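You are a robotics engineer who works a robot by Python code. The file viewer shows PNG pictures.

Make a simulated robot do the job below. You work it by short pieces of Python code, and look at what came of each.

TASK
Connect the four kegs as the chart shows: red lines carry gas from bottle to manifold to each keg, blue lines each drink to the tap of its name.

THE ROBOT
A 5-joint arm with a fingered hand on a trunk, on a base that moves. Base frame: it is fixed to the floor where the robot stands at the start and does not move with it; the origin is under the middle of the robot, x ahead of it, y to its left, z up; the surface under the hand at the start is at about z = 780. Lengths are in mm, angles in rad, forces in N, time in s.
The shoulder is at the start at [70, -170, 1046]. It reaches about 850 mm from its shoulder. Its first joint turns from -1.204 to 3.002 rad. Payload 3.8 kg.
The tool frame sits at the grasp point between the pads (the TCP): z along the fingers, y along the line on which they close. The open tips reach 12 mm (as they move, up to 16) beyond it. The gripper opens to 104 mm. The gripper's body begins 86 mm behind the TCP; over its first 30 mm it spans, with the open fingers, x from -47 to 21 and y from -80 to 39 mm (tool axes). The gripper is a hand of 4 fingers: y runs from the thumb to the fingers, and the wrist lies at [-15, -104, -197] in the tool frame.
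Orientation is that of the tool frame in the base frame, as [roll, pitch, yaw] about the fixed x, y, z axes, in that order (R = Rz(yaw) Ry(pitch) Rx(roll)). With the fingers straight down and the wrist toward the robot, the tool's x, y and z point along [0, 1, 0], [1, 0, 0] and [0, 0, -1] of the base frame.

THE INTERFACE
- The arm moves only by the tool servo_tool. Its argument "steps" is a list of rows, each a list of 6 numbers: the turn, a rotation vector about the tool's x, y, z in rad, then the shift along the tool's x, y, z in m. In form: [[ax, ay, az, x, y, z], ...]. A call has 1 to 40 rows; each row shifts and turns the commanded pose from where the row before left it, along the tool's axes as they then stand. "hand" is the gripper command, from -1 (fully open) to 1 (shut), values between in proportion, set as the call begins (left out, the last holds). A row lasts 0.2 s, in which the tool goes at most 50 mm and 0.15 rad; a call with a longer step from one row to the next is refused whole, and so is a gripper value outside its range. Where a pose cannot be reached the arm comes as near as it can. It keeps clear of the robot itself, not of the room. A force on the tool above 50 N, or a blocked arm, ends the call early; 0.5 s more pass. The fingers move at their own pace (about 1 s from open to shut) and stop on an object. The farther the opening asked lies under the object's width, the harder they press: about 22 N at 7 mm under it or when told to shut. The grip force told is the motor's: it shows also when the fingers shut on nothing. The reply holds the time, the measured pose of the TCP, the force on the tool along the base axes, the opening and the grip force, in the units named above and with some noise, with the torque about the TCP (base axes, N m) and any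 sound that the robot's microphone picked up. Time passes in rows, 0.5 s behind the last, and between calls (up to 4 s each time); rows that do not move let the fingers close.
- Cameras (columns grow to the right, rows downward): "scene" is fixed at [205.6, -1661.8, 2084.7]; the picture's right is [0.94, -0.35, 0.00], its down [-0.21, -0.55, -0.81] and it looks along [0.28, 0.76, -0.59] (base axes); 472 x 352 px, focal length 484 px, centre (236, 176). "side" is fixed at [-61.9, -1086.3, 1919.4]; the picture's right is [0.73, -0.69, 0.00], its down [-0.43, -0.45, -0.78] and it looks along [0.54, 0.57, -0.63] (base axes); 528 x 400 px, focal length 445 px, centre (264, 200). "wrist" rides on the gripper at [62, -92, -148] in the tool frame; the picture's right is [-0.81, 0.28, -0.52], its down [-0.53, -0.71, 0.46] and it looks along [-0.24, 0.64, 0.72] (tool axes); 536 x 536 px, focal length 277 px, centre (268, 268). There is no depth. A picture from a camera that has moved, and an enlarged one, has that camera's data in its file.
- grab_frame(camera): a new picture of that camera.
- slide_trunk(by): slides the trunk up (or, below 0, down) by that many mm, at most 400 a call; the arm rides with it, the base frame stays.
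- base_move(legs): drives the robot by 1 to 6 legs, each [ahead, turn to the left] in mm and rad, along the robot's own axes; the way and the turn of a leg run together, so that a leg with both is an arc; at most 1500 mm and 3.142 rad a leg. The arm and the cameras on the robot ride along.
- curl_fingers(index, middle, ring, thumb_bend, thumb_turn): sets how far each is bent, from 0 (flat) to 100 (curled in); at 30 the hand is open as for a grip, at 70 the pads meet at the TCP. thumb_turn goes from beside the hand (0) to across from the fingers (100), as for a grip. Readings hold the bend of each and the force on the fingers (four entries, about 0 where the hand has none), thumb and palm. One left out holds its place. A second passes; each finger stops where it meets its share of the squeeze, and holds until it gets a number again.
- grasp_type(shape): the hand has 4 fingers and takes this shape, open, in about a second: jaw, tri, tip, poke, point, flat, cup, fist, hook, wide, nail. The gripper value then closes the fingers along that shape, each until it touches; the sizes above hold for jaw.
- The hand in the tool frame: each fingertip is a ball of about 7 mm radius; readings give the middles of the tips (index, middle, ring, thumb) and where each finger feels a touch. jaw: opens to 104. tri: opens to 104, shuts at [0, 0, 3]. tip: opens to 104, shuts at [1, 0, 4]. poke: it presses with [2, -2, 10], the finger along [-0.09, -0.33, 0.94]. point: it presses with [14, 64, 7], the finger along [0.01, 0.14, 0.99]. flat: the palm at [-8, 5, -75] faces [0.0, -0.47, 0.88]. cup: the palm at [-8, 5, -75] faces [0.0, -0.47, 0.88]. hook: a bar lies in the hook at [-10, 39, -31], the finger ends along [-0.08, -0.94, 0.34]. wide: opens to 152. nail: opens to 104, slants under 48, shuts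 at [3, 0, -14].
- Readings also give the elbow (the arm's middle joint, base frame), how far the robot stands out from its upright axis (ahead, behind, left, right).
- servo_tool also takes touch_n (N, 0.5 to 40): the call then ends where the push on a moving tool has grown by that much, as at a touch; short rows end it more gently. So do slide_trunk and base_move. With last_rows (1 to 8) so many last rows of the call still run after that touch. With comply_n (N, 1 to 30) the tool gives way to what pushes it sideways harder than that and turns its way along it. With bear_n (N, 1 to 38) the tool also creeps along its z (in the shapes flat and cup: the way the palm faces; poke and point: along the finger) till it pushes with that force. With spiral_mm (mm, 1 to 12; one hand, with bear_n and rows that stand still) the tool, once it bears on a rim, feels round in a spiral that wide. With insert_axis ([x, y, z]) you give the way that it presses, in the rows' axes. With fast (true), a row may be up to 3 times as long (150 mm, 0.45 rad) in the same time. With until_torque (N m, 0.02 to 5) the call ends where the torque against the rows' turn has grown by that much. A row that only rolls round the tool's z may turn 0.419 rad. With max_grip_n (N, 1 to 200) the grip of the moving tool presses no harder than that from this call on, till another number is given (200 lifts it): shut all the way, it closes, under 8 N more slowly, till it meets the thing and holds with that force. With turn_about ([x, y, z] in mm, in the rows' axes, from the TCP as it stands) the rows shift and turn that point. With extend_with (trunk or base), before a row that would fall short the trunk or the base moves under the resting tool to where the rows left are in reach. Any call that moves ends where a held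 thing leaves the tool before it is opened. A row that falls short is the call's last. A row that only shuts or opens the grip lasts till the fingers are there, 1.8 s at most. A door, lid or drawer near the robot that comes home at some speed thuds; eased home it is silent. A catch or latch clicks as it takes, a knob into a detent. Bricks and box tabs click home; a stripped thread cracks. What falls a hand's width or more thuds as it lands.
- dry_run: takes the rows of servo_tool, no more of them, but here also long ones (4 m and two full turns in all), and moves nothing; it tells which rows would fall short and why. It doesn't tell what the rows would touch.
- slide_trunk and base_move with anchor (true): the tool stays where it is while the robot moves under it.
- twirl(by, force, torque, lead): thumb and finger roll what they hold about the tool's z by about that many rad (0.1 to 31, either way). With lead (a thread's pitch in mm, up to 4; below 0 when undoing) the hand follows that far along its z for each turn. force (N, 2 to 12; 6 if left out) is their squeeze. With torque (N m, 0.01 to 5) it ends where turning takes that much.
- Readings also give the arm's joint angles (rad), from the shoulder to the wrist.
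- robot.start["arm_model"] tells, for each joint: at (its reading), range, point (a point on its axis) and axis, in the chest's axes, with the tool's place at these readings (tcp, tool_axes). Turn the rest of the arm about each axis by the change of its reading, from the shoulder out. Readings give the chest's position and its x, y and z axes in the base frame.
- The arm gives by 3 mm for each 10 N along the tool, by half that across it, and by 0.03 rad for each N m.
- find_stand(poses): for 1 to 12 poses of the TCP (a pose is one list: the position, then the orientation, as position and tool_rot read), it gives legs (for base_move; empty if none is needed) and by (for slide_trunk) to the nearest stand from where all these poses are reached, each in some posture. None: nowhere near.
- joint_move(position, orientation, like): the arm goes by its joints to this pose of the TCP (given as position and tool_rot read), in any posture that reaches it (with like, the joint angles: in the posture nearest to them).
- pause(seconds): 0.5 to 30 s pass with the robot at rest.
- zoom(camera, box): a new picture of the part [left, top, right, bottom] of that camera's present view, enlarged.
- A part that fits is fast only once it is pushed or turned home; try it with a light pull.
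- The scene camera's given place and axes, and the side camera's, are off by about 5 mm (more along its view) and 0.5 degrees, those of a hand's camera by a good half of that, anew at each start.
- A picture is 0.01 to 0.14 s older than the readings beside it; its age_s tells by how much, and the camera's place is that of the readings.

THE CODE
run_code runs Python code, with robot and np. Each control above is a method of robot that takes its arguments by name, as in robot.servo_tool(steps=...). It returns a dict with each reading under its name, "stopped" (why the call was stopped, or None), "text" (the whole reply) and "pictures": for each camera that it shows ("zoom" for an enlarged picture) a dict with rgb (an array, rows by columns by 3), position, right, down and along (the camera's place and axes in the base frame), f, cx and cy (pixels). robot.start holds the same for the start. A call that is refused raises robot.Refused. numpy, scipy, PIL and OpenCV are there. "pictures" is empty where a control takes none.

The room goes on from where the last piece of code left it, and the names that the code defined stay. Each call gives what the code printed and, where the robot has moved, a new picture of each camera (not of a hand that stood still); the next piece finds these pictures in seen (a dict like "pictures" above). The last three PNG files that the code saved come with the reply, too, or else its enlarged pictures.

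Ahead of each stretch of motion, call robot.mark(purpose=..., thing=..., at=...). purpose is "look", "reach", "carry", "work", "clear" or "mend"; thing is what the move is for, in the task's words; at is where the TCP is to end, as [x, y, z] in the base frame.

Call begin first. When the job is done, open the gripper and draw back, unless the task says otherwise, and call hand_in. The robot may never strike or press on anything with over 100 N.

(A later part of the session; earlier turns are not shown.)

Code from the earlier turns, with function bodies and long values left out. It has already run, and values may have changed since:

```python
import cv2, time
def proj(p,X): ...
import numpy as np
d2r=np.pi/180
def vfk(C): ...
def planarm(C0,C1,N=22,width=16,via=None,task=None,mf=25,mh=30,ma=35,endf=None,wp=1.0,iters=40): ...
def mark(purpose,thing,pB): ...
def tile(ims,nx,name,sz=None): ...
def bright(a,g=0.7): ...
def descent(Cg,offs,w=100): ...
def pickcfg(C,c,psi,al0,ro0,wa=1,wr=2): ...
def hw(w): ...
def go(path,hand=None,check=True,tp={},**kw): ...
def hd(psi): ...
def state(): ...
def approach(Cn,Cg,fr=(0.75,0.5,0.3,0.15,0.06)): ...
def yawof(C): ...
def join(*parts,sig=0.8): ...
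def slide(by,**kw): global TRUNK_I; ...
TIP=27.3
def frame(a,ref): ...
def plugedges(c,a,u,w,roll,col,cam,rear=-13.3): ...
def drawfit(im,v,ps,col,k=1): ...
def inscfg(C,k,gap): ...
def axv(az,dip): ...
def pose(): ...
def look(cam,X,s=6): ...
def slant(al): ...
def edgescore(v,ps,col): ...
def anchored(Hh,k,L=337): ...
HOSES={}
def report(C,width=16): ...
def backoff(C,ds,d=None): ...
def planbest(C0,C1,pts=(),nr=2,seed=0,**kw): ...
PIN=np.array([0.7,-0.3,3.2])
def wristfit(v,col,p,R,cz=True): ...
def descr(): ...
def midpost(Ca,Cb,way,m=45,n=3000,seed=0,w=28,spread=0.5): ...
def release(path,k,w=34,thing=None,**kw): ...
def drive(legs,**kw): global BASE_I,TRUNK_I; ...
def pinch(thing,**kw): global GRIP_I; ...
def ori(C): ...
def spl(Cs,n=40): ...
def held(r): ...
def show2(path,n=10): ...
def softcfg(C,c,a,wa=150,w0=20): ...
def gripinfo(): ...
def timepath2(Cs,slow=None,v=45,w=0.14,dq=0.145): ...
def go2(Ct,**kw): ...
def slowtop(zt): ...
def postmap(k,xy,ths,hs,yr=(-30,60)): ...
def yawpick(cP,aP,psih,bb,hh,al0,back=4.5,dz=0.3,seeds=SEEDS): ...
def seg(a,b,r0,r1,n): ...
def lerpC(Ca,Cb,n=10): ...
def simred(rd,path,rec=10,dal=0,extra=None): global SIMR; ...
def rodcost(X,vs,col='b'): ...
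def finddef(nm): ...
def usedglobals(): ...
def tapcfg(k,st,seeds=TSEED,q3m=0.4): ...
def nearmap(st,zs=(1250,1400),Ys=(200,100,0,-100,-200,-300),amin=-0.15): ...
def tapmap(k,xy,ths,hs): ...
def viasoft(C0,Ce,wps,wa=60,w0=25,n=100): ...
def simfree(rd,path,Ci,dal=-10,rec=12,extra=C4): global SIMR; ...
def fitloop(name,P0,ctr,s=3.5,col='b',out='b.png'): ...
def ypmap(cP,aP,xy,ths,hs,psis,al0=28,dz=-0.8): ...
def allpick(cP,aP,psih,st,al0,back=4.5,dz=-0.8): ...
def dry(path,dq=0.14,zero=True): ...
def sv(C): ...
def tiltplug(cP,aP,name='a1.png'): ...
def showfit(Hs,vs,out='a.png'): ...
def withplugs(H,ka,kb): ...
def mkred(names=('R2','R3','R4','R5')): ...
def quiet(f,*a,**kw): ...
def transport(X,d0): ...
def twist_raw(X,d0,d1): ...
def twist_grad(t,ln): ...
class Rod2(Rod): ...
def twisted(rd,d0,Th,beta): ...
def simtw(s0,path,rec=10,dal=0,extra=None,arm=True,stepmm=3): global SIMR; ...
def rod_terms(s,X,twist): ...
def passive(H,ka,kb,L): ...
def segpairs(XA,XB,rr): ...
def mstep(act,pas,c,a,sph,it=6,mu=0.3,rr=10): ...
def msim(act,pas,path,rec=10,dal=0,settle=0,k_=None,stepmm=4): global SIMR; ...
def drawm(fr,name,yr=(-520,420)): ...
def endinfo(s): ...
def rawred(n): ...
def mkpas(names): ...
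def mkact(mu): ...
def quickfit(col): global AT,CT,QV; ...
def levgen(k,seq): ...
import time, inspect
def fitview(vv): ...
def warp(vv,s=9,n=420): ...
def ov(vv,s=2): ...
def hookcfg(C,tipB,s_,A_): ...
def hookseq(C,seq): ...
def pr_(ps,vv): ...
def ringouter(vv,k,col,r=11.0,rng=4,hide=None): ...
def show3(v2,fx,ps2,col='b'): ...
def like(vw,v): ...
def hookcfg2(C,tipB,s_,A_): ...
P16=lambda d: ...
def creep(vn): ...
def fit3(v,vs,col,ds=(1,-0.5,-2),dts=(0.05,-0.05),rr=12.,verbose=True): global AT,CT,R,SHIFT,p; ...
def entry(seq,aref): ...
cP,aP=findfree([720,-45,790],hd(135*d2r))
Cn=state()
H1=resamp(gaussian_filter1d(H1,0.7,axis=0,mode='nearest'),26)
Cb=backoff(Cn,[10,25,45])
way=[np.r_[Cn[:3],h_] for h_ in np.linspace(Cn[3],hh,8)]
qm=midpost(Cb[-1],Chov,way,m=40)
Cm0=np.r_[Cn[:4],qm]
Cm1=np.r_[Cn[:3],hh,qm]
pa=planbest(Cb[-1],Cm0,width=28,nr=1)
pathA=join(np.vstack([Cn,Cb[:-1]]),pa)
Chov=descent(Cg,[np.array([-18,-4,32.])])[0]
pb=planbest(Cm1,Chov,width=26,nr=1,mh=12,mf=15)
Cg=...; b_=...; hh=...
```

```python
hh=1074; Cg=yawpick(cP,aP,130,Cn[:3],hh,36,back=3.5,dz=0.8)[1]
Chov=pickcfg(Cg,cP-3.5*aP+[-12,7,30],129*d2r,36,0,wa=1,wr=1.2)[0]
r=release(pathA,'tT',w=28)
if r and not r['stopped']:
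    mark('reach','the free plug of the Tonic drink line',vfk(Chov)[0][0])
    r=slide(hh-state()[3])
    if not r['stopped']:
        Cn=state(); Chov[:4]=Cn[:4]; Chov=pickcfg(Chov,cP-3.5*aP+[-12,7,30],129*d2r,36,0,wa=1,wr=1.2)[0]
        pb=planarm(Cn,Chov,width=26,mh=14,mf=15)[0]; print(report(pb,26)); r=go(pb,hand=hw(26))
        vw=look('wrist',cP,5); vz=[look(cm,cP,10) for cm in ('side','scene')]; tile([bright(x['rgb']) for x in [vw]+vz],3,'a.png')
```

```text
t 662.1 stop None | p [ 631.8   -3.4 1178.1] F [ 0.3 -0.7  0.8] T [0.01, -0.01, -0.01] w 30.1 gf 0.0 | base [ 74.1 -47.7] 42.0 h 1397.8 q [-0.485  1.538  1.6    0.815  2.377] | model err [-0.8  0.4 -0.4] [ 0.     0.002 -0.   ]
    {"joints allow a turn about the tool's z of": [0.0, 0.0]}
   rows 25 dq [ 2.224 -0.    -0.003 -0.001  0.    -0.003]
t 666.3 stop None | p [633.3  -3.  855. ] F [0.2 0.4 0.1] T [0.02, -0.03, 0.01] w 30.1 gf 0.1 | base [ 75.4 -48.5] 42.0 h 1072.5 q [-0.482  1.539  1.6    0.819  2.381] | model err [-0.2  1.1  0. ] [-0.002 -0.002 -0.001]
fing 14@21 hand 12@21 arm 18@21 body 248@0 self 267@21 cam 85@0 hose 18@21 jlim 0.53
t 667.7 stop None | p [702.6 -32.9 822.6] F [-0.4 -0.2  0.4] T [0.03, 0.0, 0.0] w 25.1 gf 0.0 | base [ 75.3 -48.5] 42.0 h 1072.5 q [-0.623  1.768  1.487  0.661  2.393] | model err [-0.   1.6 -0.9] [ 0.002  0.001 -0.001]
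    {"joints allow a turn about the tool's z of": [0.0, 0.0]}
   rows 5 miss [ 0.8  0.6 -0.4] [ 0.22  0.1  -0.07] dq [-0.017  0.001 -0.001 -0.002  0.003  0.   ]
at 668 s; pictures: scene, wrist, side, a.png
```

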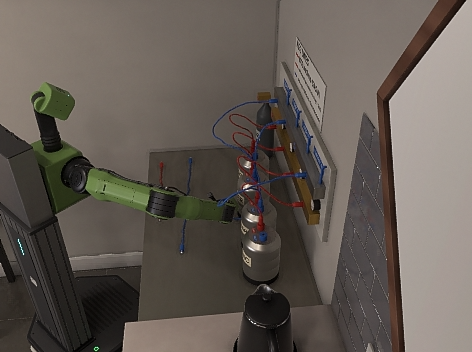

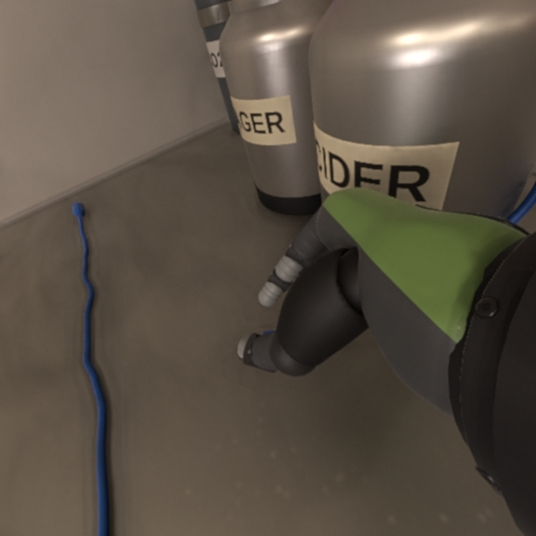

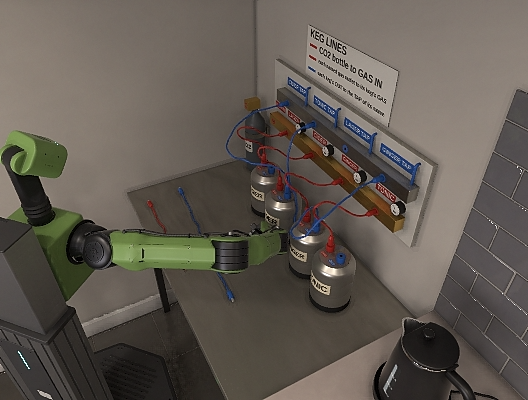

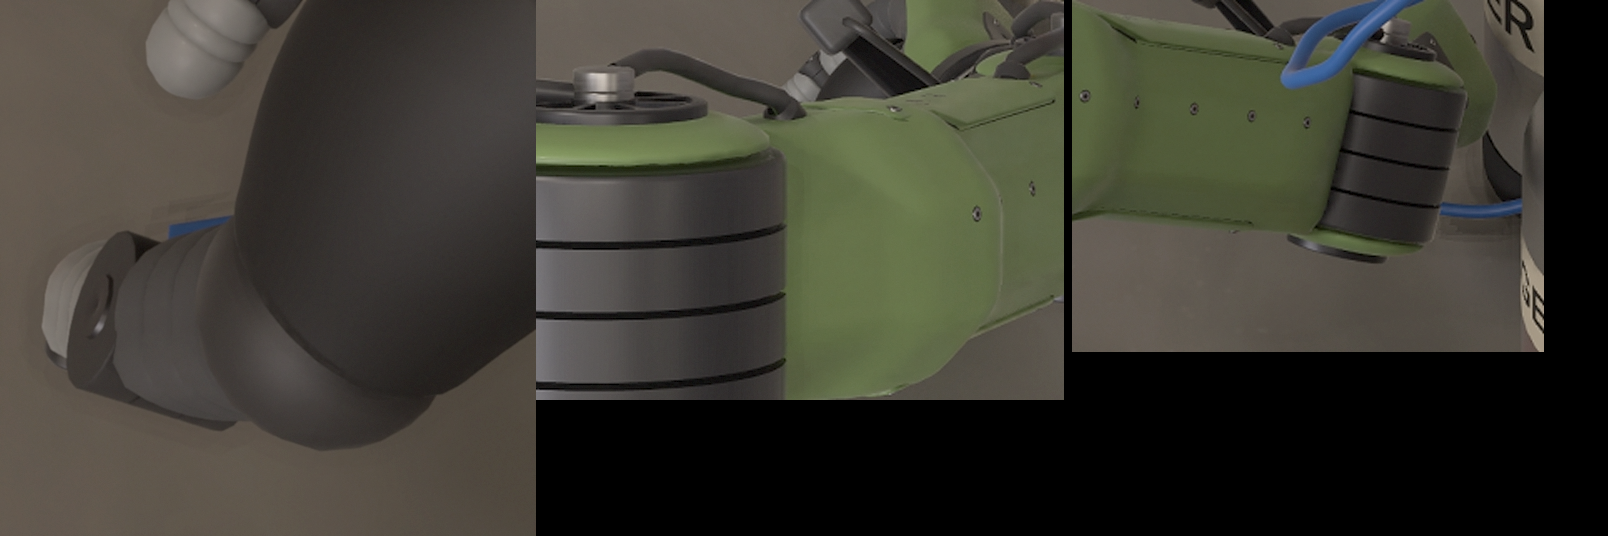

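```python
a_,u_,w_=frame(aP,np.array([0,0,1.])); im=bright(vw['rgb'])
for j in range(8):
    t=(j+0.5)*np.pi/4; o=8.2*(np.cos(t)*u_+np.sin(t)*w_); t2=(j+1.5)*np.pi/4; o2=8.2*(np.cos(t2)*u_+np.sin(t2)*w_)
    for A_,B_ in ((cP+13.3*a_+o,cP-13.3*a_+o),(cP+13.3*a_+o,cP+13.3*a_+o2)):
        cv2.line(im,tuple(proj(vw,A_).astype(int).tolist()),tuple(proj(vw,B_).astype(int).tolist()),(0,255,0),1)
tile([im,bright(vw['rgb'])],2,'a.png'); print(vw['position'],vw['f']/np.linalg.norm(vw['position']-cP))
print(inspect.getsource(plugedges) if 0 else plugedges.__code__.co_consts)
```

```text
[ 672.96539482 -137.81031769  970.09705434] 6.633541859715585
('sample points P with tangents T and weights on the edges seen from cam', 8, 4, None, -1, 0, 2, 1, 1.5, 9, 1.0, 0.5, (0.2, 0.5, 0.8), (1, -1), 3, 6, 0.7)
at 668 s; pictures: a.png
```

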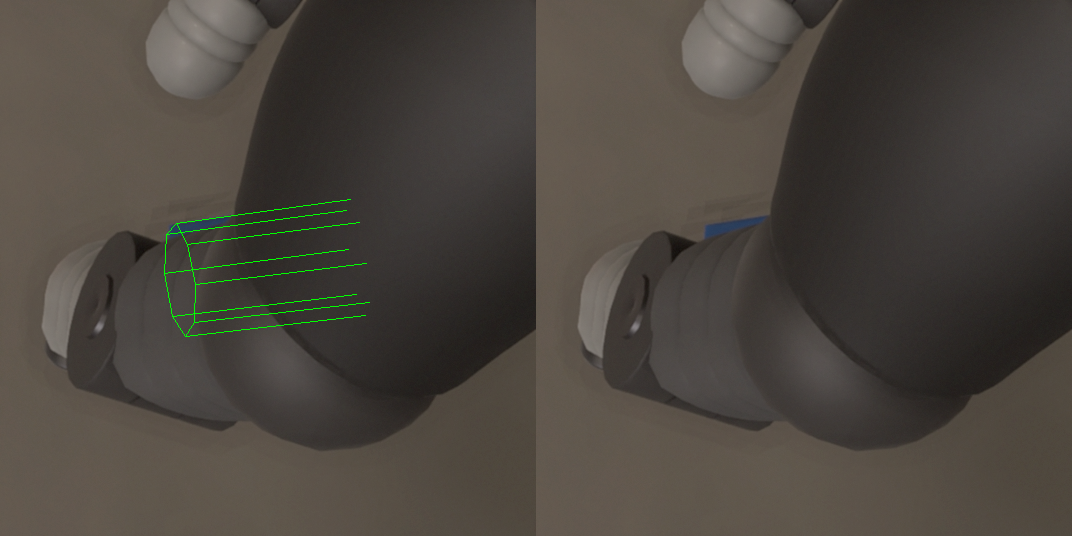

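```python
cP2=np.array([cP[0]-0.3,cP[1]+0.2,789.6]); Cn=state()
b_=yawpick(cP2,aP,131,Cn[:3],Cn[3],36,back=3.5,dz=0.1); Cg=b_[1]; print(b_[2:])
H1=HOSES.pop('B1')
pth=join(approach(Cn,Cg,fr=(0.7,0.4,0.15)),sig=0.3); print(report(pth,25)); CT=PIN.copy(); show2(pth,6)
```

```text
(np.float64(33.35293282346367), np.float64(-0.08160232659351219))
fing 2@7 hand 4@5 arm 16@4 body 248@0 self 264@5 cam 90@0 hose 63@3 jlim 0.45
[700. -32. 821.] [-0.62  0.77  0.13] [-0.62  1.77  1.49  0.66  2.39] y [ 0.78  0.63 -0.02] clr 11
[701. -32. 819.] [-0.64  0.76  0.09] [-0.63  1.79  1.49  0.66  2.37] y [ 0.76  0.64 -0.02] clr 10
[702. -33. 817.] [-0.66  0.75  0.06] [-0.65  1.8   1.48  0.65  2.34] y [ 0.75  0.66 -0.01] clr 8
[705. -34. 811.] [-0.68  0.73 -0.  ] [-0.67  1.84  1.48  0.63  2.3 ] y [ 0.73  0.68 -0.01] clr 5
[707. -36. 806.] [-0.68  0.73 -0.03] [-0.68  1.84  1.49  0.6   2.28] y [ 0.73  0.68 -0.01] clr 4
[711. -38. 790.] [-0.65  0.75 -0.08] [-0.7   1.84  1.52  0.52  2.26] y [0.75 0.66 0.  ] clr 2
at 668 s; pictures: none, as the robot has not moved
```

```python
mark('reach','the free plug of the Tonic drink line',vfk(Cg)[0][0]); r=go(pth,tp=dict(v=13,w=0.06),touch_n=6)
p,R=pose(); e=p+R@PIN-cP2; print('rel',e.round(1),'y %.1f along %.1f'%(e@R[:,1],e@aP),ori(state()))
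if r and not r['stopped'] and abs(e@R[:,1])<2.5 and e[2]<2.2:
    r=pinch('')
AT=R.T@hd(133*d2r); CT=PIN+3.5*AT
v=look('wrist',p+R@(CT+9*AT),6); tile([bright(v['rgb'])],1,'a.png')
```

```text
t 669.7 stop None | p [713.3 -40.9 793.6] F [ 0.4  0.  -0.3] T [0.02, 0.02, 0.03] w 25.1 gf 0.1 | base [ 74.4 -48. ] 42.0 h 1074.2 q [-0.702  1.834  1.515  0.515  2.26 ] | model err [0.8 0.2 0.3] [-0.001 -0.     0.001]
    {"joints allow a turn about the tool's z of": [0.0, 0.0]}
   rows 6 miss [ 0.1 -1.   1.4] [-0.08  0.26 -0.2 ] dq [ 2.098 -0.002 -0.002 -0.001 -0.     0.004]
rel [ 2.7 -3.   0.8] y 0.1 along -4.0 psi 131 al 34 ro 0
t 671.3 stop None | p [713.3 -40.6 793.7] F [-1.  -0.1  0.3] T [-0.01, -0.01, 0.02] w 9.8 gf 22.2 | base [ 74.4 -47.8] 42.0 h 1074.2 q [-0.702  1.834  1.517  0.515  2.26 ] | model err [ 1.7 -0.2  0.5] [-0.002 -0.002 -0.   ]
    {'mean force': [0.26, -0.18, 0.15], 'touch': [[-0.2, 7.9, 3.2], None, None, [0.8, -7.2, 2.6]], "joints allow a turn about the tool's z of": [0.0, 0.0]}
at 671 s; pictures: scene, wrist, side, a.png
```

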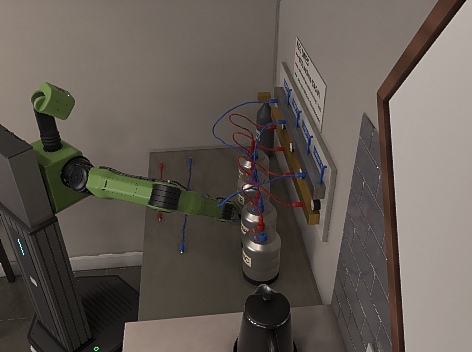

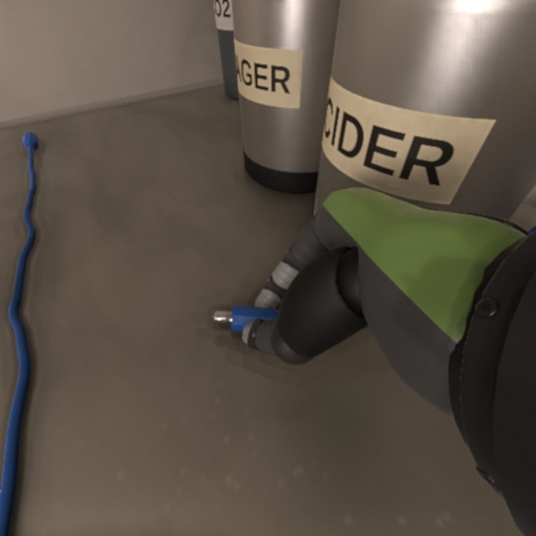

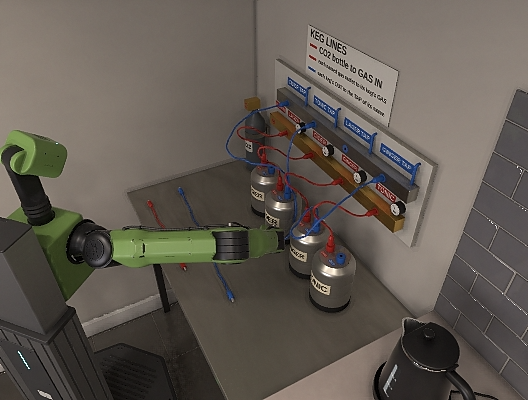

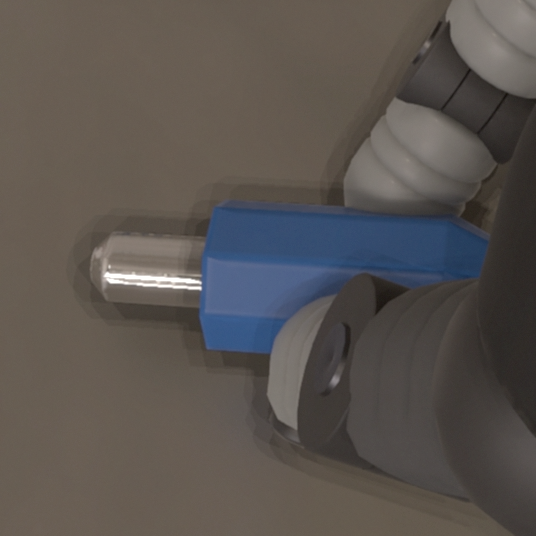

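```python
p,R=pose(); AT=slant(42); CT=PIN+3.5*AT
ps=wristfit(v,'b',p,R,True)[0][0]; CT=R.T@(ps[0]-p); AT=R.T@ps[1]; print(descr(),'score %.2f'%edgescore(v,ps,'b'),ps[0].round(1),ps[1].round(3),'tip',(ps[0]+TIP*ps[1]).round(1)); gripinfo()
im=bright(v['rgb']); drawfit(im,v,ps,'b'); tile([im],1,'a.png')
k='kTo'; Cn=state(); xy=Cn[:2]
postmap(k,xy,(36,39,42),(1160,1200,1240,1280,1320))
```

```text
in hand [ 3.6 -0.3  6. ] slant 41.3 yaw -4.9 score 0.91 [708.3 -35.9 790. ] [-0.71   0.691 -0.135] tip [688.9 -17.1 786.3]
[3.  0.5 7.4] pinch beyond axis -1.6 back 4.4
               1160          1200          1240          1280          1320
  36      12>11 c18      11>9 c17       8>5 c16       5>1 c13       0>-6 c9
  39      13>12 c19     12>11 c18      10>8 c17       7>4 c15      3>-1 c11
  42              .     12>11 c18      11>9 c17       9>6 c16       5>1 c13
at 671 s; pictures: a.png
```

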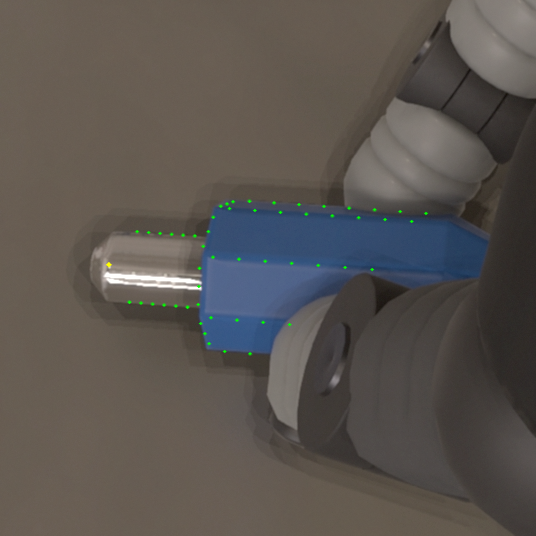

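```python
hK=1255; Ce,e=inscfg(np.r_[Cn[:3],hK,-0.4,1.0,1.2,0.3,0.0],k,22); Ci,e2=inscfg(Ce,k,-14); print(e,e2,Ce[4:].round(2),Ci[4:].round(2),yawof(Ce),report(np.array([Ce,Ci]),12))
if e>0.1:
    for sd_ in ([-0.3,1.0,1.4,-0.4,0.],[-0.4,2.1,1.3,0.4,0.9],[-0.5,1.7,1.4,0.2,0.5]):
        C,e=inscfg(np.r_[Cn[:3],hK,sd_],k,22); print(round(e,2),C[4:].round(2),yawof(C))
act=anchored(H1,'tT',557); pas=mkpas(['R3','R4','B3']); print(len(act.X),Cn[4:])
```

```text
0.0008136801510885604 7.461874833592449e-05 [-0.52  1.53  0.39  1.42  0.39] [-0.52  1.48  0.46  1.32  0.35] 10.378314793711452 fing 29@1 hand 82@1 arm 103@0 body 388@0 self 273@1 cam 90@1 hose 17@1 jlim 0.36
38 [-0.702  1.834  1.517  0.515  2.26 ]
at 671 s; pictures: none, as the robot has not moved
```

```python
def liftpath(Cn,wps):
    return viasoft(Cn,softcfg(Cn,np.array(wps[-1][0],float),wps[-1][1],wa=60,w0=25),wps[:-1],n=50)
C_=Cn; L1=[Cn]
for c,a_ in [([704,-35,803],axv(136,8)),([690,-36,825],axv(139,12)),([660,-50,865],axv(146,22)),([635,-85,905],axv(155,35))]:
    C_=softcfg(C_,np.array(c,float),a_,wa=60,w0=25); L1.append(C_)
path1=spl(np.array(L1),50); print(report(path1,12)); show2(path1,6)
Cs=path1[-1].copy(); Cs[3]=hK; sl=lerpC(path1[-1],Cs,12); print(report(sl,12))
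wps=[([650,-140,1170],axv(165,50)),([700,-250,1250],axv(175,70)),([765,-370,1268],axv(180,85)),([790,-440,1225],axv(180,90)),([803,-440,1140],axv(180,90)),([818,-410,1075],axv(180,90))]
path2=viasoft(Cs,Ce,wps); print(report(path2,12),min(sv(C) for C in path2)); show2(path2,14)
```

```text
fing 2@0 hand 6@1 arm 11@49 body 249@0 self 265@0 cam 55@41 hose 51@15 jlim 0.43
[708. -36. 790.] [-0.71  0.69 -0.13] [-0.7   1.83  1.52  0.52  2.26] y [ 0.76  0.65 -0.  ] clr 2
[685. -37. 832.] [-0.85  0.51 -0.08] [-0.62  1.81  1.45  0.81  2.13] y [0.58 0.81 0.1 ] clr 10
[667. -46. 857.] [-0.93  0.34 -0.12] [-0.53  1.72  1.42  1.01  1.89] y [0.37 0.87 0.32] clr 8
[655. -55. 875.] [-0.94  0.24 -0.23] [-0.43  1.6   1.38  1.19  1.65] y [0.17 0.82 0.55] clr 10
[645. -68. 891.] [-0.92  0.18 -0.36] [-0.35  1.52  1.32  1.38  1.42] y [-0.05  0.69  0.72] clr 13
[636. -84. 905.] [-0.85  0.17 -0.49] [-0.28  1.44  1.26  1.57  1.2 ] y [-0.27  0.51  0.82] clr 11
fing 87@0 hand 16@0 arm 11@0 body 249@0 self 272@0 cam 57@0 hose -36@9 jlim 0.43
   miss [700, -250, 1250] 22
   miss [765, -370, 1268] 20
   miss [790, -440, 1225] 67
   miss [803, -440, 1140] 31
fing 65@99 hand 117@99 arm 100@96 body 388@0 self 268@55 cam 25@39 hose -27@0 jlim 0.03 0.5565682002229467
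[ 636.  -84. 1086.] [-0.85  0.17 -0.49] [-0.28  1.44  1.26  1.57  1.2 ] y [-0.27  0.51  0.82] clr -12
[ 645. -116. 1138.] [-0.75  0.11 -0.65] [-0.2   1.54  1.15  1.78  1.1 ] y [-0.48  0.43  0.76] clr -4
[ 657. -151. 1185.] [-0.71  0.07 -0.7 ] [-0.14  1.62  1.01  1.92  1.14] y [-0.54  0.44  0.71] clr 30
[ 675. -179. 1211.] [-0.77  0.1  -0.63] [-0.1   1.66  0.88  1.94  1.34] y [-0.4   0.58  0.71] clr 41
[ 701. -209. 1233.] [-0.85  0.24 -0.48] [-0.08  1.68  0.72  1.91  1.61] y [-0.11  0.69  0.71] clr 47
[ 722. -244. 1253.] [-0.83  0.4  -0.4 ] [-0.06  1.69  0.55  1.89  1.77] y [0.11 0.7  0.71] clr 40
[ 729. -278. 1268.] [-0.74  0.48 -0.46] [-0.03  1.7   0.41  1.92  1.71] y [0.11 0.68 0.72] clr 42
[ 736. -312. 1277.] [-0.57  0.52 -0.63] [-0.01  1.71  0.27  1.97  1.5 ] y [-0.03  0.69  0.73] clr 55
[ 751. -337. 1277.] [-0.36  0.53 -0.77] [-0.01  1.71  0.19  1.96  1.25] y [-0.15  0.72  0.68] clr 64
[ 791. -361. 1259.] [-0.11  0.5  -0.86] [-0.04  1.68  0.15  1.82  0.99] y [-0.17  0.8   0.58] clr 67
[ 831. -389. 1213.] [ 0.    0.38 -0.93] [-0.18  1.65  0.15  1.63  0.85] y [-0.04  0.89  0.45] clr 32
[ 830. -413. 1158.] [-0.1   0.2  -0.98] [-0.4   1.65  0.14  1.57  0.8 ] y [0.05 0.96 0.28] clr 7
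[ 817. -418. 1095.] [-0.09  0.04 -0.99] [-0.52  1.6   0.2   1.57  0.58] y [-0.07  0.99  0.14] clr 16
[ 830. -386. 1041.] [ 0. -0. -1.] [-0.52  1.53  0.39  1.42  0.39] y [-0.18  0.98  0.09] clr 32
at 671 s; pictures: none, as the robot has not moved
```

```python
def chain(C,wps,wa=60,w0=25,pr=True):
    out=[]
    for c,a_ in wps:
        for _ in range(2): C=softcfg(C,np.array(c,float),a_,wa=wa,w0=w0)
        out.append(C); p,R=[x[0] for x in vfk(C)[:2]]
        if pr: print('  ',(p+R@CT).round(),(R@AT).round(2),C[4:].round(2),'y',R[:,1].round(2),report(C,12).replace('@0',''))
    return np.array(out)
dn=axv(0,90)
for th,hh in ((30,1200),(32,1250),(28,1160)):
    Ce,e=inscfg(np.r_[Cn[:2],th*d2r,hh,-0.4,1.4,0.9,1.0,0.3],k,22); print(th,hh,round(e,2),Ce[4:].round(2),yawof(Ce))
    chain(Ce,[([820,-415,1080],dn),([810,-440,1150],dn),([785,-435,1225],dn),([745,-385,1262],dn),([700,-300,1262],dn)])
```

```text
30 1200 0.0 [-0.47  1.73  0.84  1.06  0.55] 3.9140360917497112
   [ 820. -415. 1080.] [ 0.  0. -1.] [-0.46  1.76  0.68  1.24  0.57] y [-0.09  0.99  0.09] fing 106 hand 126 arm 109 body 341 self 267 cam 90 hose 5 jlim 0.64
   [ 810. -440. 1150.] [ 0.  0. -1.] [-0.43  1.84  0.5   1.41  0.66] y [-0.07  0.99  0.09] fing 149 hand 138 arm 147 body 341 self 263 cam 88 hose 2 jlim 0.46
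   [ 785. -435. 1225.] [ 0.  0. -1.] [-0.38  1.93  0.37  1.61  0.73] y [-0.13  0.99  0.09] fing 170 hand 192 arm 214 body 341 self 257 cam 80 hose 42 jlim 0.33
   [ 745. -385. 1262.] [-0.  0. -1.] [-0.3   1.99  0.43  1.82  0.69] y [-0.39  0.92  0.09] fing 211 hand 229 arm 255 body 341 self 253 cam 78 hose 69 jlim 0.19
   [ 700. -300. 1262.] [-0.02  0.03 -1.  ] [-0.18  2.    0.75  1.89  0.62] y [-0.7   0.7   0.12] fing 250 hand 248 arm 271 body 341 self 252 cam 81 hose 108 jlim 0.12
32 1250 0.0 [-0.49  1.64  0.83  1.01  0.48] 2.8708308475951045
   [ 820. -415. 1080.] [-0.  0. -1.] [-0.49  1.68  0.67  1.21  0.49] y [-0.09  0.99  0.09] fing 106 hand 126 arm 111 body 383 self 271 cam 90 hose 5 jlim 0.63
   [ 810. -440. 1150.] [ 0.  0. -1.] [-0.46  1.75  0.48  1.42  0.57] y [-0.1   0.99  0.09] fing 149 hand 134 arm 145 body 383 self 268 cam 90 hose 3 jlim 0.44
   [ 785. -435. 1225.] [ 0.  0. -1.] [-0.42  1.84  0.33  1.65  0.62] y [-0.19  0.98  0.09] fing 170 hand 184 arm 210 body 383 self 263 cam 85 hose 42 jlim 0.30
   [ 745. -385. 1262.] [-0.01  0.01 -1.  ] [-0.36  1.9   0.38  1.89  0.57] y [-0.47  0.88  0.1 ] fing 209 hand 218 arm 247 body 383 self 259 cam 83 hose 68 jlim 0.12
   [ 703. -299. 1262.] [-0.17  0.2  -0.97] [-0.14  1.83  0.75  1.89  0.73] y [-0.65  0.68  0.34] fing 247 hand 229 arm 236 body 383 self 262 cam 76 hose 101 jlim 0.12
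28 1160 0.0 [-0.44  1.81  0.87  1.04  0.62] 2.7782076173655548
   [ 820. -415. 1080.] [ 0.  0. -1.] [-0.43  1.84  0.72  1.21  0.65] y [-0.06  0.99  0.09] fing 106 hand 130 arm 113 body 309 self 263 cam 90 hose 4 jlim 0.68
   [ 810. -440. 1150.] [ 0.01  0.   -1.  ] [-0.4   1.91  0.54  1.37  0.74] y [-0.03  1.    0.09] fing 150 hand 146 arm 151 body 309 self 258 cam 85 hose 1 jlim 0.50
   [ 785. -435. 1225.] [ 0.01  0.   -1.  ] [-0.35  2.01  0.41  1.54  0.83] y [-0.06  0.99  0.09] fing 171 hand 201 arm 219 body 309 self 252 cam 77 hose 42 jlim 0.38
   [ 745. -385. 1262.] [-0.  0. -1.] [-0.25  2.06  0.49  1.72  0.81] y [-0.3   0.95  0.09] fing 212 hand 241 arm 262 body 309 self 248 cam 74 hose 69 jlim 0.29
   [ 700. -300. 1262.] [-0.   -0.01 -1.  ] [-0.13  2.08  0.81  1.78  0.72] y [-0.62  0.78  0.08] fing 252 hand 265 arm 287 body 309 self 246 cam 77 hose 110 jlim 0.23
at 671 s; pictures: none, as the robot has not moved
```

```python
for th,hh in ((28,Cn[3]),(25,Cn[3])):
    Ce,e=inscfg(np.r_[Cn[:2],th*d2r,hh,-0.4,1.9,0.9,1.0,0.7],k,22); Ci=inscfg(Ce,k,-14)[0]; print(th,hh,round(e,2),Ce[4:].round(2),Ci[4:].round(2),yawof(Ce),report(np.array([Ce,Ci]),12))
    chain(Ce,[([820,-415,1080],dn),([810,-440,1150],dn),([785,-435,1225],dn),([745,-385,1262],dn),([700,-300,1262],dn),([660,-230,1200],dn),([650,-190,1080],dn),([650,-170,950],dn)])
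print('heading 42')
chain(Cn,[([704,-35,803],axv(136,8)),([692,-30,830],axv(133,20)),([672,-25,870],axv(130,45)),([660,-25,920],axv(125,70)),([655,-30,960],dn)]);
```

```text
28 1073.7293054364395 0.0 [-0.39  1.93  0.75  1.19  0.74] [-0.41  1.88  0.8   1.14  0.69] 3.60451466483293 fing 29@1 hand 81@1 arm 111@1 body 247@0 self 257@0 cam 90@1 hose 12@0 jlim 0.64
   [ 820. -415. 1080.] [ 0.  0. -1.] [-0.38  1.96  0.6   1.31  0.79] y [-0.03  1.    0.09] fing 106 hand 133 arm 115 body 247 self 256 cam 85 hose 4 jlim 0.57
   [ 810. -440. 1150.] [ 0.01  0.   -1.  ] [-0.38  2.04  0.42  1.4   0.91] y [0.08 0.99 0.09] fing 149 hand 163 arm 161 body 247 self 250 cam 76 hose -2 jlim 0.38
   [ 785. -435. 1225.] [ 0.02  0.01 -1.  ] [-0.36  2.14  0.27  1.53  1.03] y [0.11 0.99 0.09] fing 171 hand 225 arm 234 body 247 self 242 cam 67 hose 42 jlim 0.24
   [ 745. -385. 1262.] [-0. -0. -1.] [-0.25  2.2   0.36  1.67  1.03] y [-0.09  0.99  0.08] fing 215 hand 271 arm 283 body 247 self 236 cam 63 hose 69 jlim 0.33
   [ 700. -300. 1262.] [-0.01 -0.02 -1.  ] [-0.05  2.22  0.75  1.68  0.97] y [-0.42  0.91  0.07] fing 255 hand 297 arm 291 body 247 self 235 cam 66 hose 112 jlim 0.32
   [ 660. -230. 1200.] [-0.   -0.01 -1.  ] [0.03 2.12 1.11 1.66 0.81] y [-0.71  0.7   0.08] fing 255 hand 283 arm 289 body 247 self 242 cam 75 hose 96 jlim 0.34
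   [ 650. -190. 1080.] [-0.02  0.01 -1.  ] [-0.18  2.03  1.28  1.66  0.48] y [-0.88  0.46  0.11] fing 164 hand 176 arm 205 body 247 self 250 cam 90 hose -6 jlim 0.35
   [ 650. -170.  950.] [-0.02  0.01 -1.  ] [-0.47  1.98  1.37  1.5   0.17] y [-0.91  0.4   0.11] fing 102 hand 76 arm 88 body 247 self 255 cam 90 hose -26 jlim 0.50
25 1073.7293054364395 0.0 [-0.38  1.97  0.9   1.02  0.8 ] [-0.4   1.92  0.95  0.96  0.74] -1.3517047000793831 fing 29@1 hand 81@1 arm 127@1 body 247@0 self 255@0 cam 90@1 hose 7@0 jlim 0.60
   [ 820. -415. 1080.] [ 0.01  0.   -1.  ] [-0.37  1.99  0.75  1.16  0.83] y [0.04 1.   0.09] fing 106 hand 141 arm 125 body 247 self 253 cam 87 hose 3 jlim 0.57
   [ 810. -440. 1150.] [ 0.01  0.   -1.  ] [-0.36  2.07  0.56  1.28  0.94] y [0.12 0.99 0.09] fing 149 hand 170 arm 166 body 247 self 247 cam 79 hose -4 jlim 0.49
   [ 785. -435. 1225.] [ 0.02  0.01 -1.  ] [-0.34  2.17  0.42  1.41  1.05] y [0.13 0.99 0.09] fing 171 hand 228 arm 237 body 247 self 239 cam 69 hose 42 jlim 0.39
   [ 745. -385. 1262.] [-0. -0. -1.] [-0.22  2.23  0.51  1.55  1.06] y [-0.05  1.    0.08] fing 215 hand 276 arm 286 body 247 self 234 cam 65 hose 69 jlim 0.33
   [ 700. -300. 1262.] [-0.01 -0.02 -1.  ] [-0.04  2.24  0.88  1.53  1.02] y [-0.34  0.94  0.07] fing 256 hand 309 arm 294 body 247 self 232 cam 67 hose 113 jlim 0.32
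   [ 660. -230. 1200.] [-0.01 -0.01 -1.  ] [0.05 2.15 1.22 1.5  0.87] y [-0.62  0.78  0.08] fing 256 hand 298 arm 294 body 247 self 240 cam 76 hose 111 jlim 0.42
   [ 650. -190. 1080.] [-0.02  0.   -1.  ] [-0.14  2.04  1.39  1.48  0.55] y [-0.81  0.58  0.1 ] fing 165 hand 194 arm 217 body 247 self 249 cam 90 hose 10 jlim 0.53
   [ 650. -170.  950.] [-0.01  0.   -1.  ] [-0.41  1.97  1.5   1.31  0.27] y [-0.84  0.54  0.1 ] fing 105 hand 104 arm 109 body 247 self 255 cam 90 hose -24 jlim 0.60
heading 42
   [704. -35. 803.] [-0.74  0.66 -0.1 ] [-0.67  1.82  1.5   0.59  2.24] y [0.73 0.69 0.02] fing 8 hand 6 arm 19 body 249 self 265 cam 90 hose 66 jlim 0.48
   [693. -29. 829.] [-0.84  0.53 -0.15] [-0.56  1.72  1.5   0.72  1.98] y [0.56 0.79 0.24] fing 13 hand 12 arm 20 body 249 self 269 cam 84 hose 67 jlim 0.59
   [672. -25. 870.] [-0.53  0.47 -0.7 ] [-0.25  1.29  1.38  1.25  0.73] y [-0.45  0.45  0.77] fing 73 hand 32 arm 27 body 249 self 261 cam 89 hose 110 jlim 0.76
   [660. -25. 920.] [-0.22  0.28 -0.93] [-0.33  1.61  1.44  1.37  0.35] y [-0.85  0.34  0.39] fing 97 hand 29 arm 16 body 249 self 273 cam 90 hose 52 jlim 0.64
   [655. -30. 960.] [-0.04  0.01 -1.  ] [-0.45  1.98  1.37  1.55  0.18] y [-0.98  0.13  0.13] fing 99 hand 44 arm 72 body 249 self 255 cam 90 hose -16 jlim 0.46
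at 671 s; pictures: none, as the robot has not moved
```

```python
thK=28*d2r
Ce,e=inscfg(np.r_[Cn[:2],thK,Cn[3],-0.4,1.9,0.9,1.0,0.7],k,22); Ci=inscfg(Ce,k,-14)[0]
ch=chain(Ce,[([821,-412,1078],dn),([812,-438,1150],dn),([788,-435,1222],dn),([748,-385,1260],dn),([705,-310,1262],dn),([672,-245,1225],dn)],pr=False)[::-1]
path2=spl(np.vstack([ch,Ce]),100); print(report(path2,12),min(sv(C) for C in path2))
Ct=ch[0].copy(); Ct[2]=Cn[2]; turn=lerpC(Ct,ch[0],10); print(report(turn,12),vfk(Ct)[0].round())
L1=chain(Cn,[([704,-35,803],axv(135,8)),([690,-33,826],axv(128,10)),([660,-38,870],axv(115,15))])
pa=planbest(L1[-1],Ct,pts=[[610,-70,1040],[600,-40,1000]],nr=0,width=12)
path1=join(np.vstack([Cn,L1[:-1]]),pa); print(report(path1[12:],12),min(sv(C) for C in path1)); show2(path1,12)
```

```text
fing 65@99 hand 116@99 arm 113@93 body 247@0 self 235@25 cam 63@36 hose -6@78 jlim 0.24 0.4397535200227761
fing 244@0 hand 242@0 arm 231@0 body 247@8 self 239@5 cam 72@3 hose 96@2 jlim 0.36 [[ 701.  -97. 1232.]]
   [704. -35. 803.] [-0.74  0.67 -0.09] [-0.67  1.81  1.5   0.59  2.25] y [0.73 0.68 0.02] fing 9 hand 7 arm 19 body 249 self 266 cam 90 hose 67 jlim 0.48
   [691. -32. 825.] [-0.76  0.65  0.03] [-0.67  1.85  1.46  0.74  2.38] y [ 0.71  0.7  -0.07] fing 11 hand 9 arm 12 body 249 self 264 cam 89 hose 56 jlim 0.48
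   [661. -37. 869.] [-0.69  0.69  0.21] [-0.85  2.13  1.24  1.2   2.88] y [ 0.53  0.59 -0.61] fing 18 hand 11 arm 4 body 249 self 248 cam 89 hose 21 jlim 0.12
costs [15939, 15973, 15973]
fing 14@0 hand 0@3 arm -0@8 body 249@0 self 234@62 cam 45@65 hose 21@52 jlim 0.18 0.48488170501405053
[708. -36. 790.] [-0.71  0.69 -0.13] [-0.7   1.83  1.52  0.52  2.26] y [ 0.76  0.65 -0.  ] clr 2
[685. -36. 832.] [-0.75  0.65  0.08] [-0.71  1.91  1.41  0.83  2.48] y [ 0.7   0.7  -0.18] clr 4
[668. -39. 857.] [-0.72  0.67  0.18] [-0.8   2.06  1.3   1.09  2.75] y [ 0.6   0.65 -0.47] clr -0
[642. -31. 887.] [-0.79  0.56  0.23] [-0.79  2.14  1.3   1.23  2.75] y [ 0.46  0.71 -0.53] clr 19
[616. -20. 919.] [-0.93  0.31  0.2 ] [-0.69  2.16  1.39  1.27  2.52] y [ 0.31  0.89 -0.35] clr 47
[599. -11. 950.] [-1.    0.05  0.08] [-0.59  2.18  1.46  1.3   2.29] y [ 0.12  0.98 -0.16] clr 43
[589.  -6. 983.] [-0.98 -0.17 -0.1 ] [-0.48  2.22  1.51  1.34  2.05] y [-0.09  1.    0.01] clr 37
[ 596.  -10. 1024.] [-0.89 -0.32 -0.33] [-0.36  2.24  1.5   1.4   1.82] y [-0.3   0.94  0.14] clr 39
[ 620.  -24. 1074.] [-0.74 -0.36 -0.58] [-0.25  2.23  1.4   1.5   1.58] y [-0.47  0.85  0.23] clr 60
[ 648.  -44. 1124.] [-0.53 -0.29 -0.79] [-0.15  2.2   1.28  1.58  1.35] y [-0.62  0.74  0.25] clr 65
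[ 676.  -68. 1175.] [-0.28 -0.16 -0.95] [-0.05  2.18  1.15  1.63  1.11] y [-0.73  0.66  0.2 ] clr 75
[ 702.  -95. 1225.] [-0.   -0.01 -1.  ] [0.03 2.16 1.03 1.64 0.88] y [-0.79  0.6   0.08] clr 87
at 671 s; pictures: none, as the robot has not moved
```

```python
L1=chain(Cn,[([704,-34,803],axv(137,8)),([691,-28,826],axv(139,14))],pr=False)
best=[]
for via in ([-0.45,1.75,1.62,0.85,1.9],[-0.35,1.9,1.65,1.0,1.6],[-0.4,2.0,1.6,1.1,1.9],[-0.25,1.7,1.55,1.2,1.4]):
    pa,c=planarm(L1[-1],Ct,via=[np.array(via)],width=12,mh=40,ma=45,mo=40); best.append((c,pa)); print(int(c),report(pa[2:],12),'len %.0f'%np.linalg.norm(np.diff(vfk(pa)[0],axis=0),axis=1).sum())
pa=min(best,key=lambda o:o[0])[1]
path1=join(np.vstack([Cn,L1[:-1]]),pa); print(report(path1[12:],12),min(sv(C) for C in path1)); show2(path1,12)
```

```text
19089 fing 26@0 hand 25@0 arm 33@0 body 249@0 self 239@19 cam 69@15 hose 37@9 jlim 0.36 len 489
18754 fing 32@0 hand 31@0 arm 38@0 body 249@0 self 239@19 cam 68@14 hose 38@9 jlim 0.36 len 492
18753 fing 32@0 hand 31@0 arm 38@0 body 249@0 self 239@19 cam 68@14 hose 38@9 jlim 0.36 len 492
19089 fing 26@0 hand 25@0 arm 33@0 body 249@0 self 239@19 cam 69@15 hose 37@9 jlim 0.36 len 489
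fing 18@0 hand 17@0 arm 28@0 body 249@0 self 239@63 cam 68@51 hose 34@36 jlim 0.36 0.4848817050120708
[708. -36. 790.] [-0.71  0.69 -0.13] [-0.7   1.83  1.52  0.52  2.26] y [ 0.76  0.65 -0.  ] clr 2
[695. -28. 817.] [-0.8   0.58 -0.13] [-0.63  1.8   1.51  0.65  2.13] y [0.64 0.76 0.1 ] clr 7
[676. -13. 833.] [-0.87  0.44 -0.21] [-0.58  1.79  1.56  0.7   1.95] y [0.48 0.85 0.23] clr 20
[660.   5. 852.] [-0.9   0.3  -0.32] [-0.53  1.81  1.62  0.73  1.78] y [0.28 0.9  0.32] clr 42
[647.  20. 884.] [-0.88  0.16 -0.44] [-0.46  1.86  1.66  0.79  1.64] y [0.07 0.92 0.38] clr 60
[638.  31. 922.] [-0.82  0.03 -0.57] [-0.39  1.93  1.68  0.86  1.52] y [-0.15  0.9   0.41] clr 71
[631.  37. 958.] [-0.73 -0.07 -0.68] [-0.32  1.99  1.69  0.94  1.41] y [-0.33  0.86  0.39] clr 61
[ 631.   35. 1008.] [-0.59 -0.15 -0.79] [-0.23  2.07  1.66  1.05  1.3 ] y [-0.51  0.78  0.35] clr 49
[ 644.   16. 1066.] [-0.44 -0.17 -0.88] [-0.15  2.12  1.55  1.22  1.19] y [-0.65  0.7   0.29] clr 59
[ 664.  -16. 1121.] [-0.31 -0.15 -0.94] [-0.08  2.14  1.38  1.4   1.09] y [-0.73  0.64  0.23] clr 65
[ 685.  -54. 1174.] [-0.16 -0.08 -0.98] [-0.02  2.15  1.21  1.54  0.99] y [-0.78  0.61  0.16] clr 84
[ 702.  -95. 1225.] [-0.   -0.01 -1.  ] [0.03 2.16 1.03 1.64 0.88] y [-0.79  0.6   0.08] clr 87
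at 671 s; pictures: none, as the robot has not moved
```

```python
t_=time.time(); pas=mkpas(['R3','R4','B3','B4']); act=anchored(H1,'tT',557)
p,R=pose(); SIMR=64.5; act.rest(p+R@CT,R@AT,None,n=30); SIMR=0
a1,p1,f1=msim(act,pas,np.vstack([path1,turn]),rec=8,stepmm=6); print(time.time()-t_)
drawm(f1,'a.png')
```

```text
tq y [-0.01  0.18  0.22  0.41  0.56  0.32  0.06  0.07] |tq| [0.02 0.21 0.35 0.44 0.56 0.47 0.35 0.34] max 0.76 stretch -1.0
10.623206377029419
at 671 s; pictures: a.png
```

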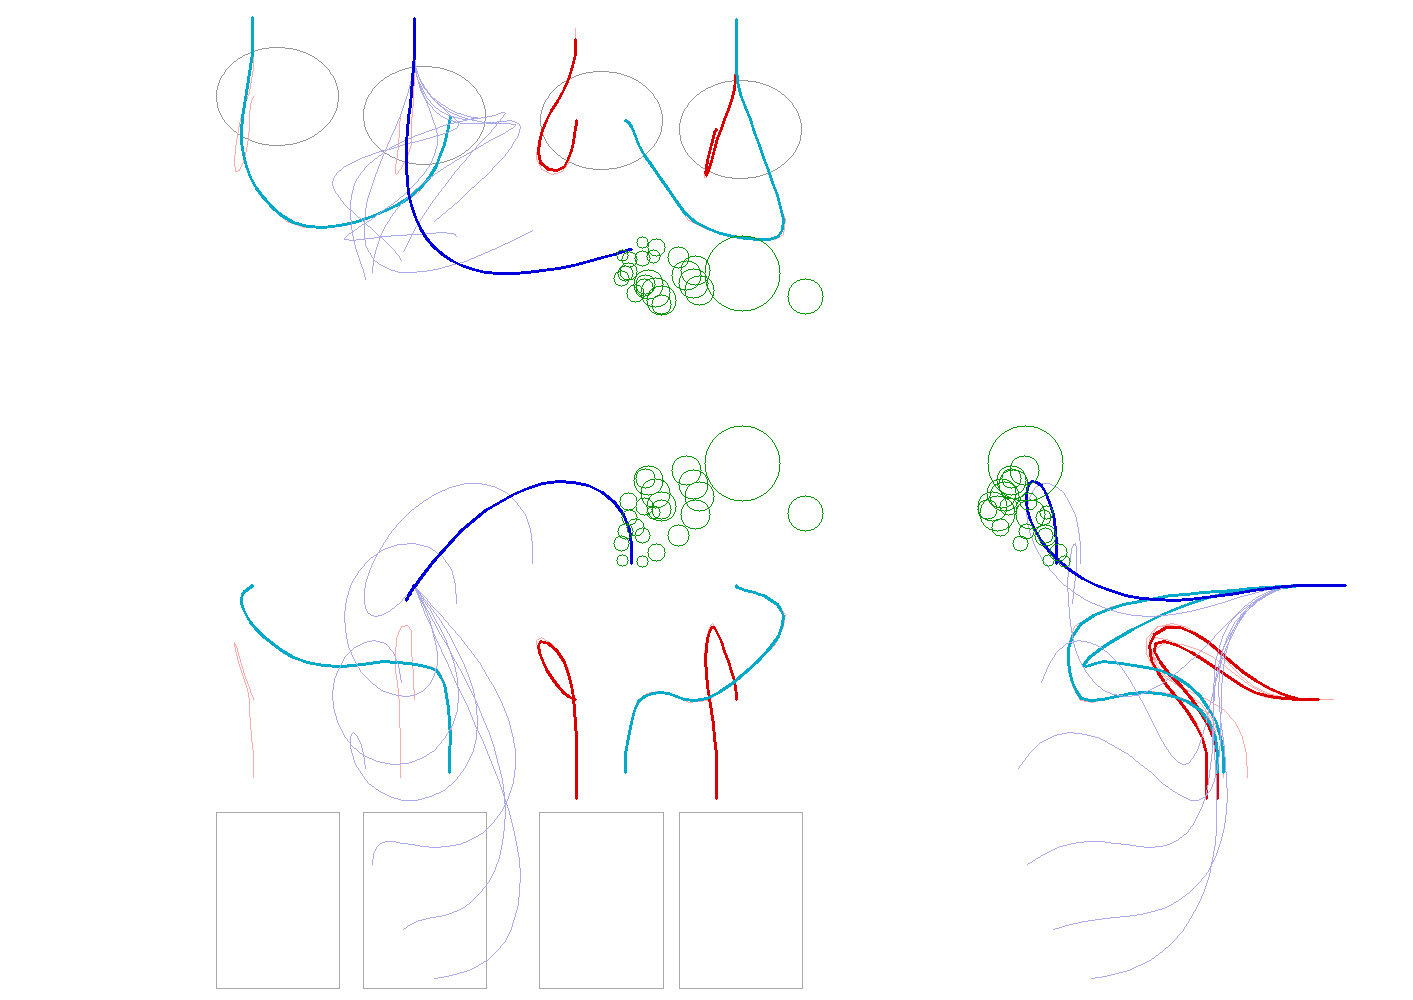

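```python
a2,p2,f2=msim(a1,p1,np.vstack([path2,lerpC(Ce,Ci,6)]),rec=10,stepmm=5,settle=20,k_=k); drawm(f2,'b.png'); print(a2.X[::3].round().tolist()); print(p2[2].X[::3].round().tolist())
```

```text
tq y [ 0.07  0.06  0.09  0.11  0.13  0.12  0.09  0.03 -0.12 -0.11] |tq| [0.34 0.37 0.41 0.44 0.44 0.37 0.26 0.17 0.12 0.13] max 0.44 stretch 0.1
[[830.0, -386.0, 1006.0], [827.0, -386.0, 1060.0], [817.0, -382.0, 1109.0], [803.0, -362.0, 1153.0], [793.0, -320.0, 1178.0], [788.0, -270.0, 1187.0], [789.0, -220.0, 1188.0], [796.0, -170.0, 1187.0], [811.0, -121.0, 1188.0], [833.0, -76.0, 1191.0], [867.0, -39.0, 1197.0], [912.0, -18.0, 1203.0], [964.0, -16.0, 1203.0]]
[[842.0, -239.0, 1006.0], [832.0, -242.0, 1059.0], [789.0, -244.0, 1081.0], [741.0, -256.0, 1070.0], [700.0, -277.0, 1048.0], [685.0, -323.0, 1057.0], [691.0, -364.0, 1087.0], [723.0, -377.0, 1118.0], [771.0, -364.0, 1133.0], [818.0, -354.0, 1152.0], [863.0, -353.0, 1179.0], [911.0, -354.0, 1201.0], [963.0, -355.0, 1203.0]]
at 671 s; pictures: b.png
```

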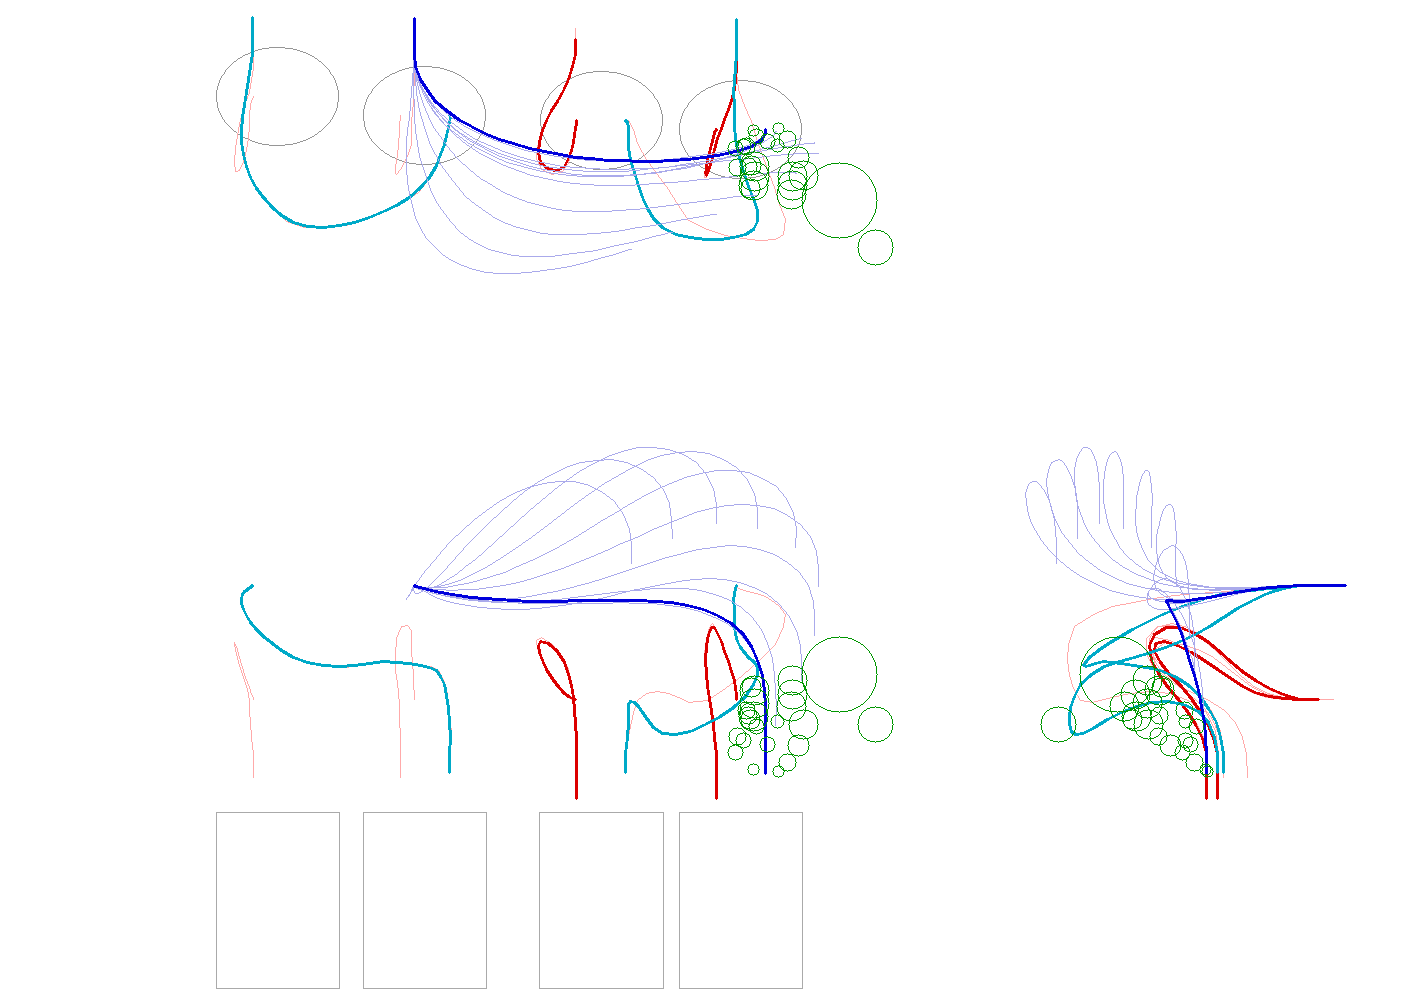

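```python
mark('carry','the Tonic drink line to the Tonic keg\'s OUT post',vfk(Ce)[0][0])
Ct_=timepath2(path1,slow=lambda p_,s:1+1.5*np.clip((850-p_[:,2])/40,0,1),v=38); r=go2(Ct_)
if held(r):
    r=drive([[0,thK-state()[2]]])
p,R=pose(); v=look('wrist',p+R@(CT+9*AT),6); vh=[look(cm,np.array([780,-170,1130]),2.6) for cm in ('side','scene')]
tile([bright(x['rgb']) for x in [v]+vh],3,'a.png')
```

```text
t 677.1 stop None | p [ 700.9  -97.3 1230.8] F [-0.1  0.5 -0.5] T [-0.01, -0.01, 0.02] w 9.8 gf 22.1 | base [ 73.7 -48.9] 42.0 h 1071.1 q [0.028 2.166 1.023 1.644 0.885] | model err [ 0.7  1.2 -0.1] [ 0.     0.002 -0.001]
    {'touch': [[0.0, 8.6, 3.0], None, None, [1.0, -6.5, 3.2]], "joints allow a turn about the tool's z of": [0.0, 0.0]}
   rows 23 dq [-2.629 -0.002  0.005 -0.007  0.001  0.004]
t 679.0 stop None | p [ 672.  -243.7 1231.3] F [-0.1  0.2 -1. ] T [-0.01, 0.0, 0.02] w 9.8 gf 22.0 | base [ 73.6 -48.9] 28.32 h 1071.0 q [0.028 2.166 1.025 1.642 0.885] | model err [1.3 1.1 0.8] [-0.001 -0.002  0.001]
    {'touch': [[0.8, 8.9, 2.4], None, None, [1.2, -6.7, 3.0]]}
at 679 s; pictures: scene, wrist, side, a.png
```

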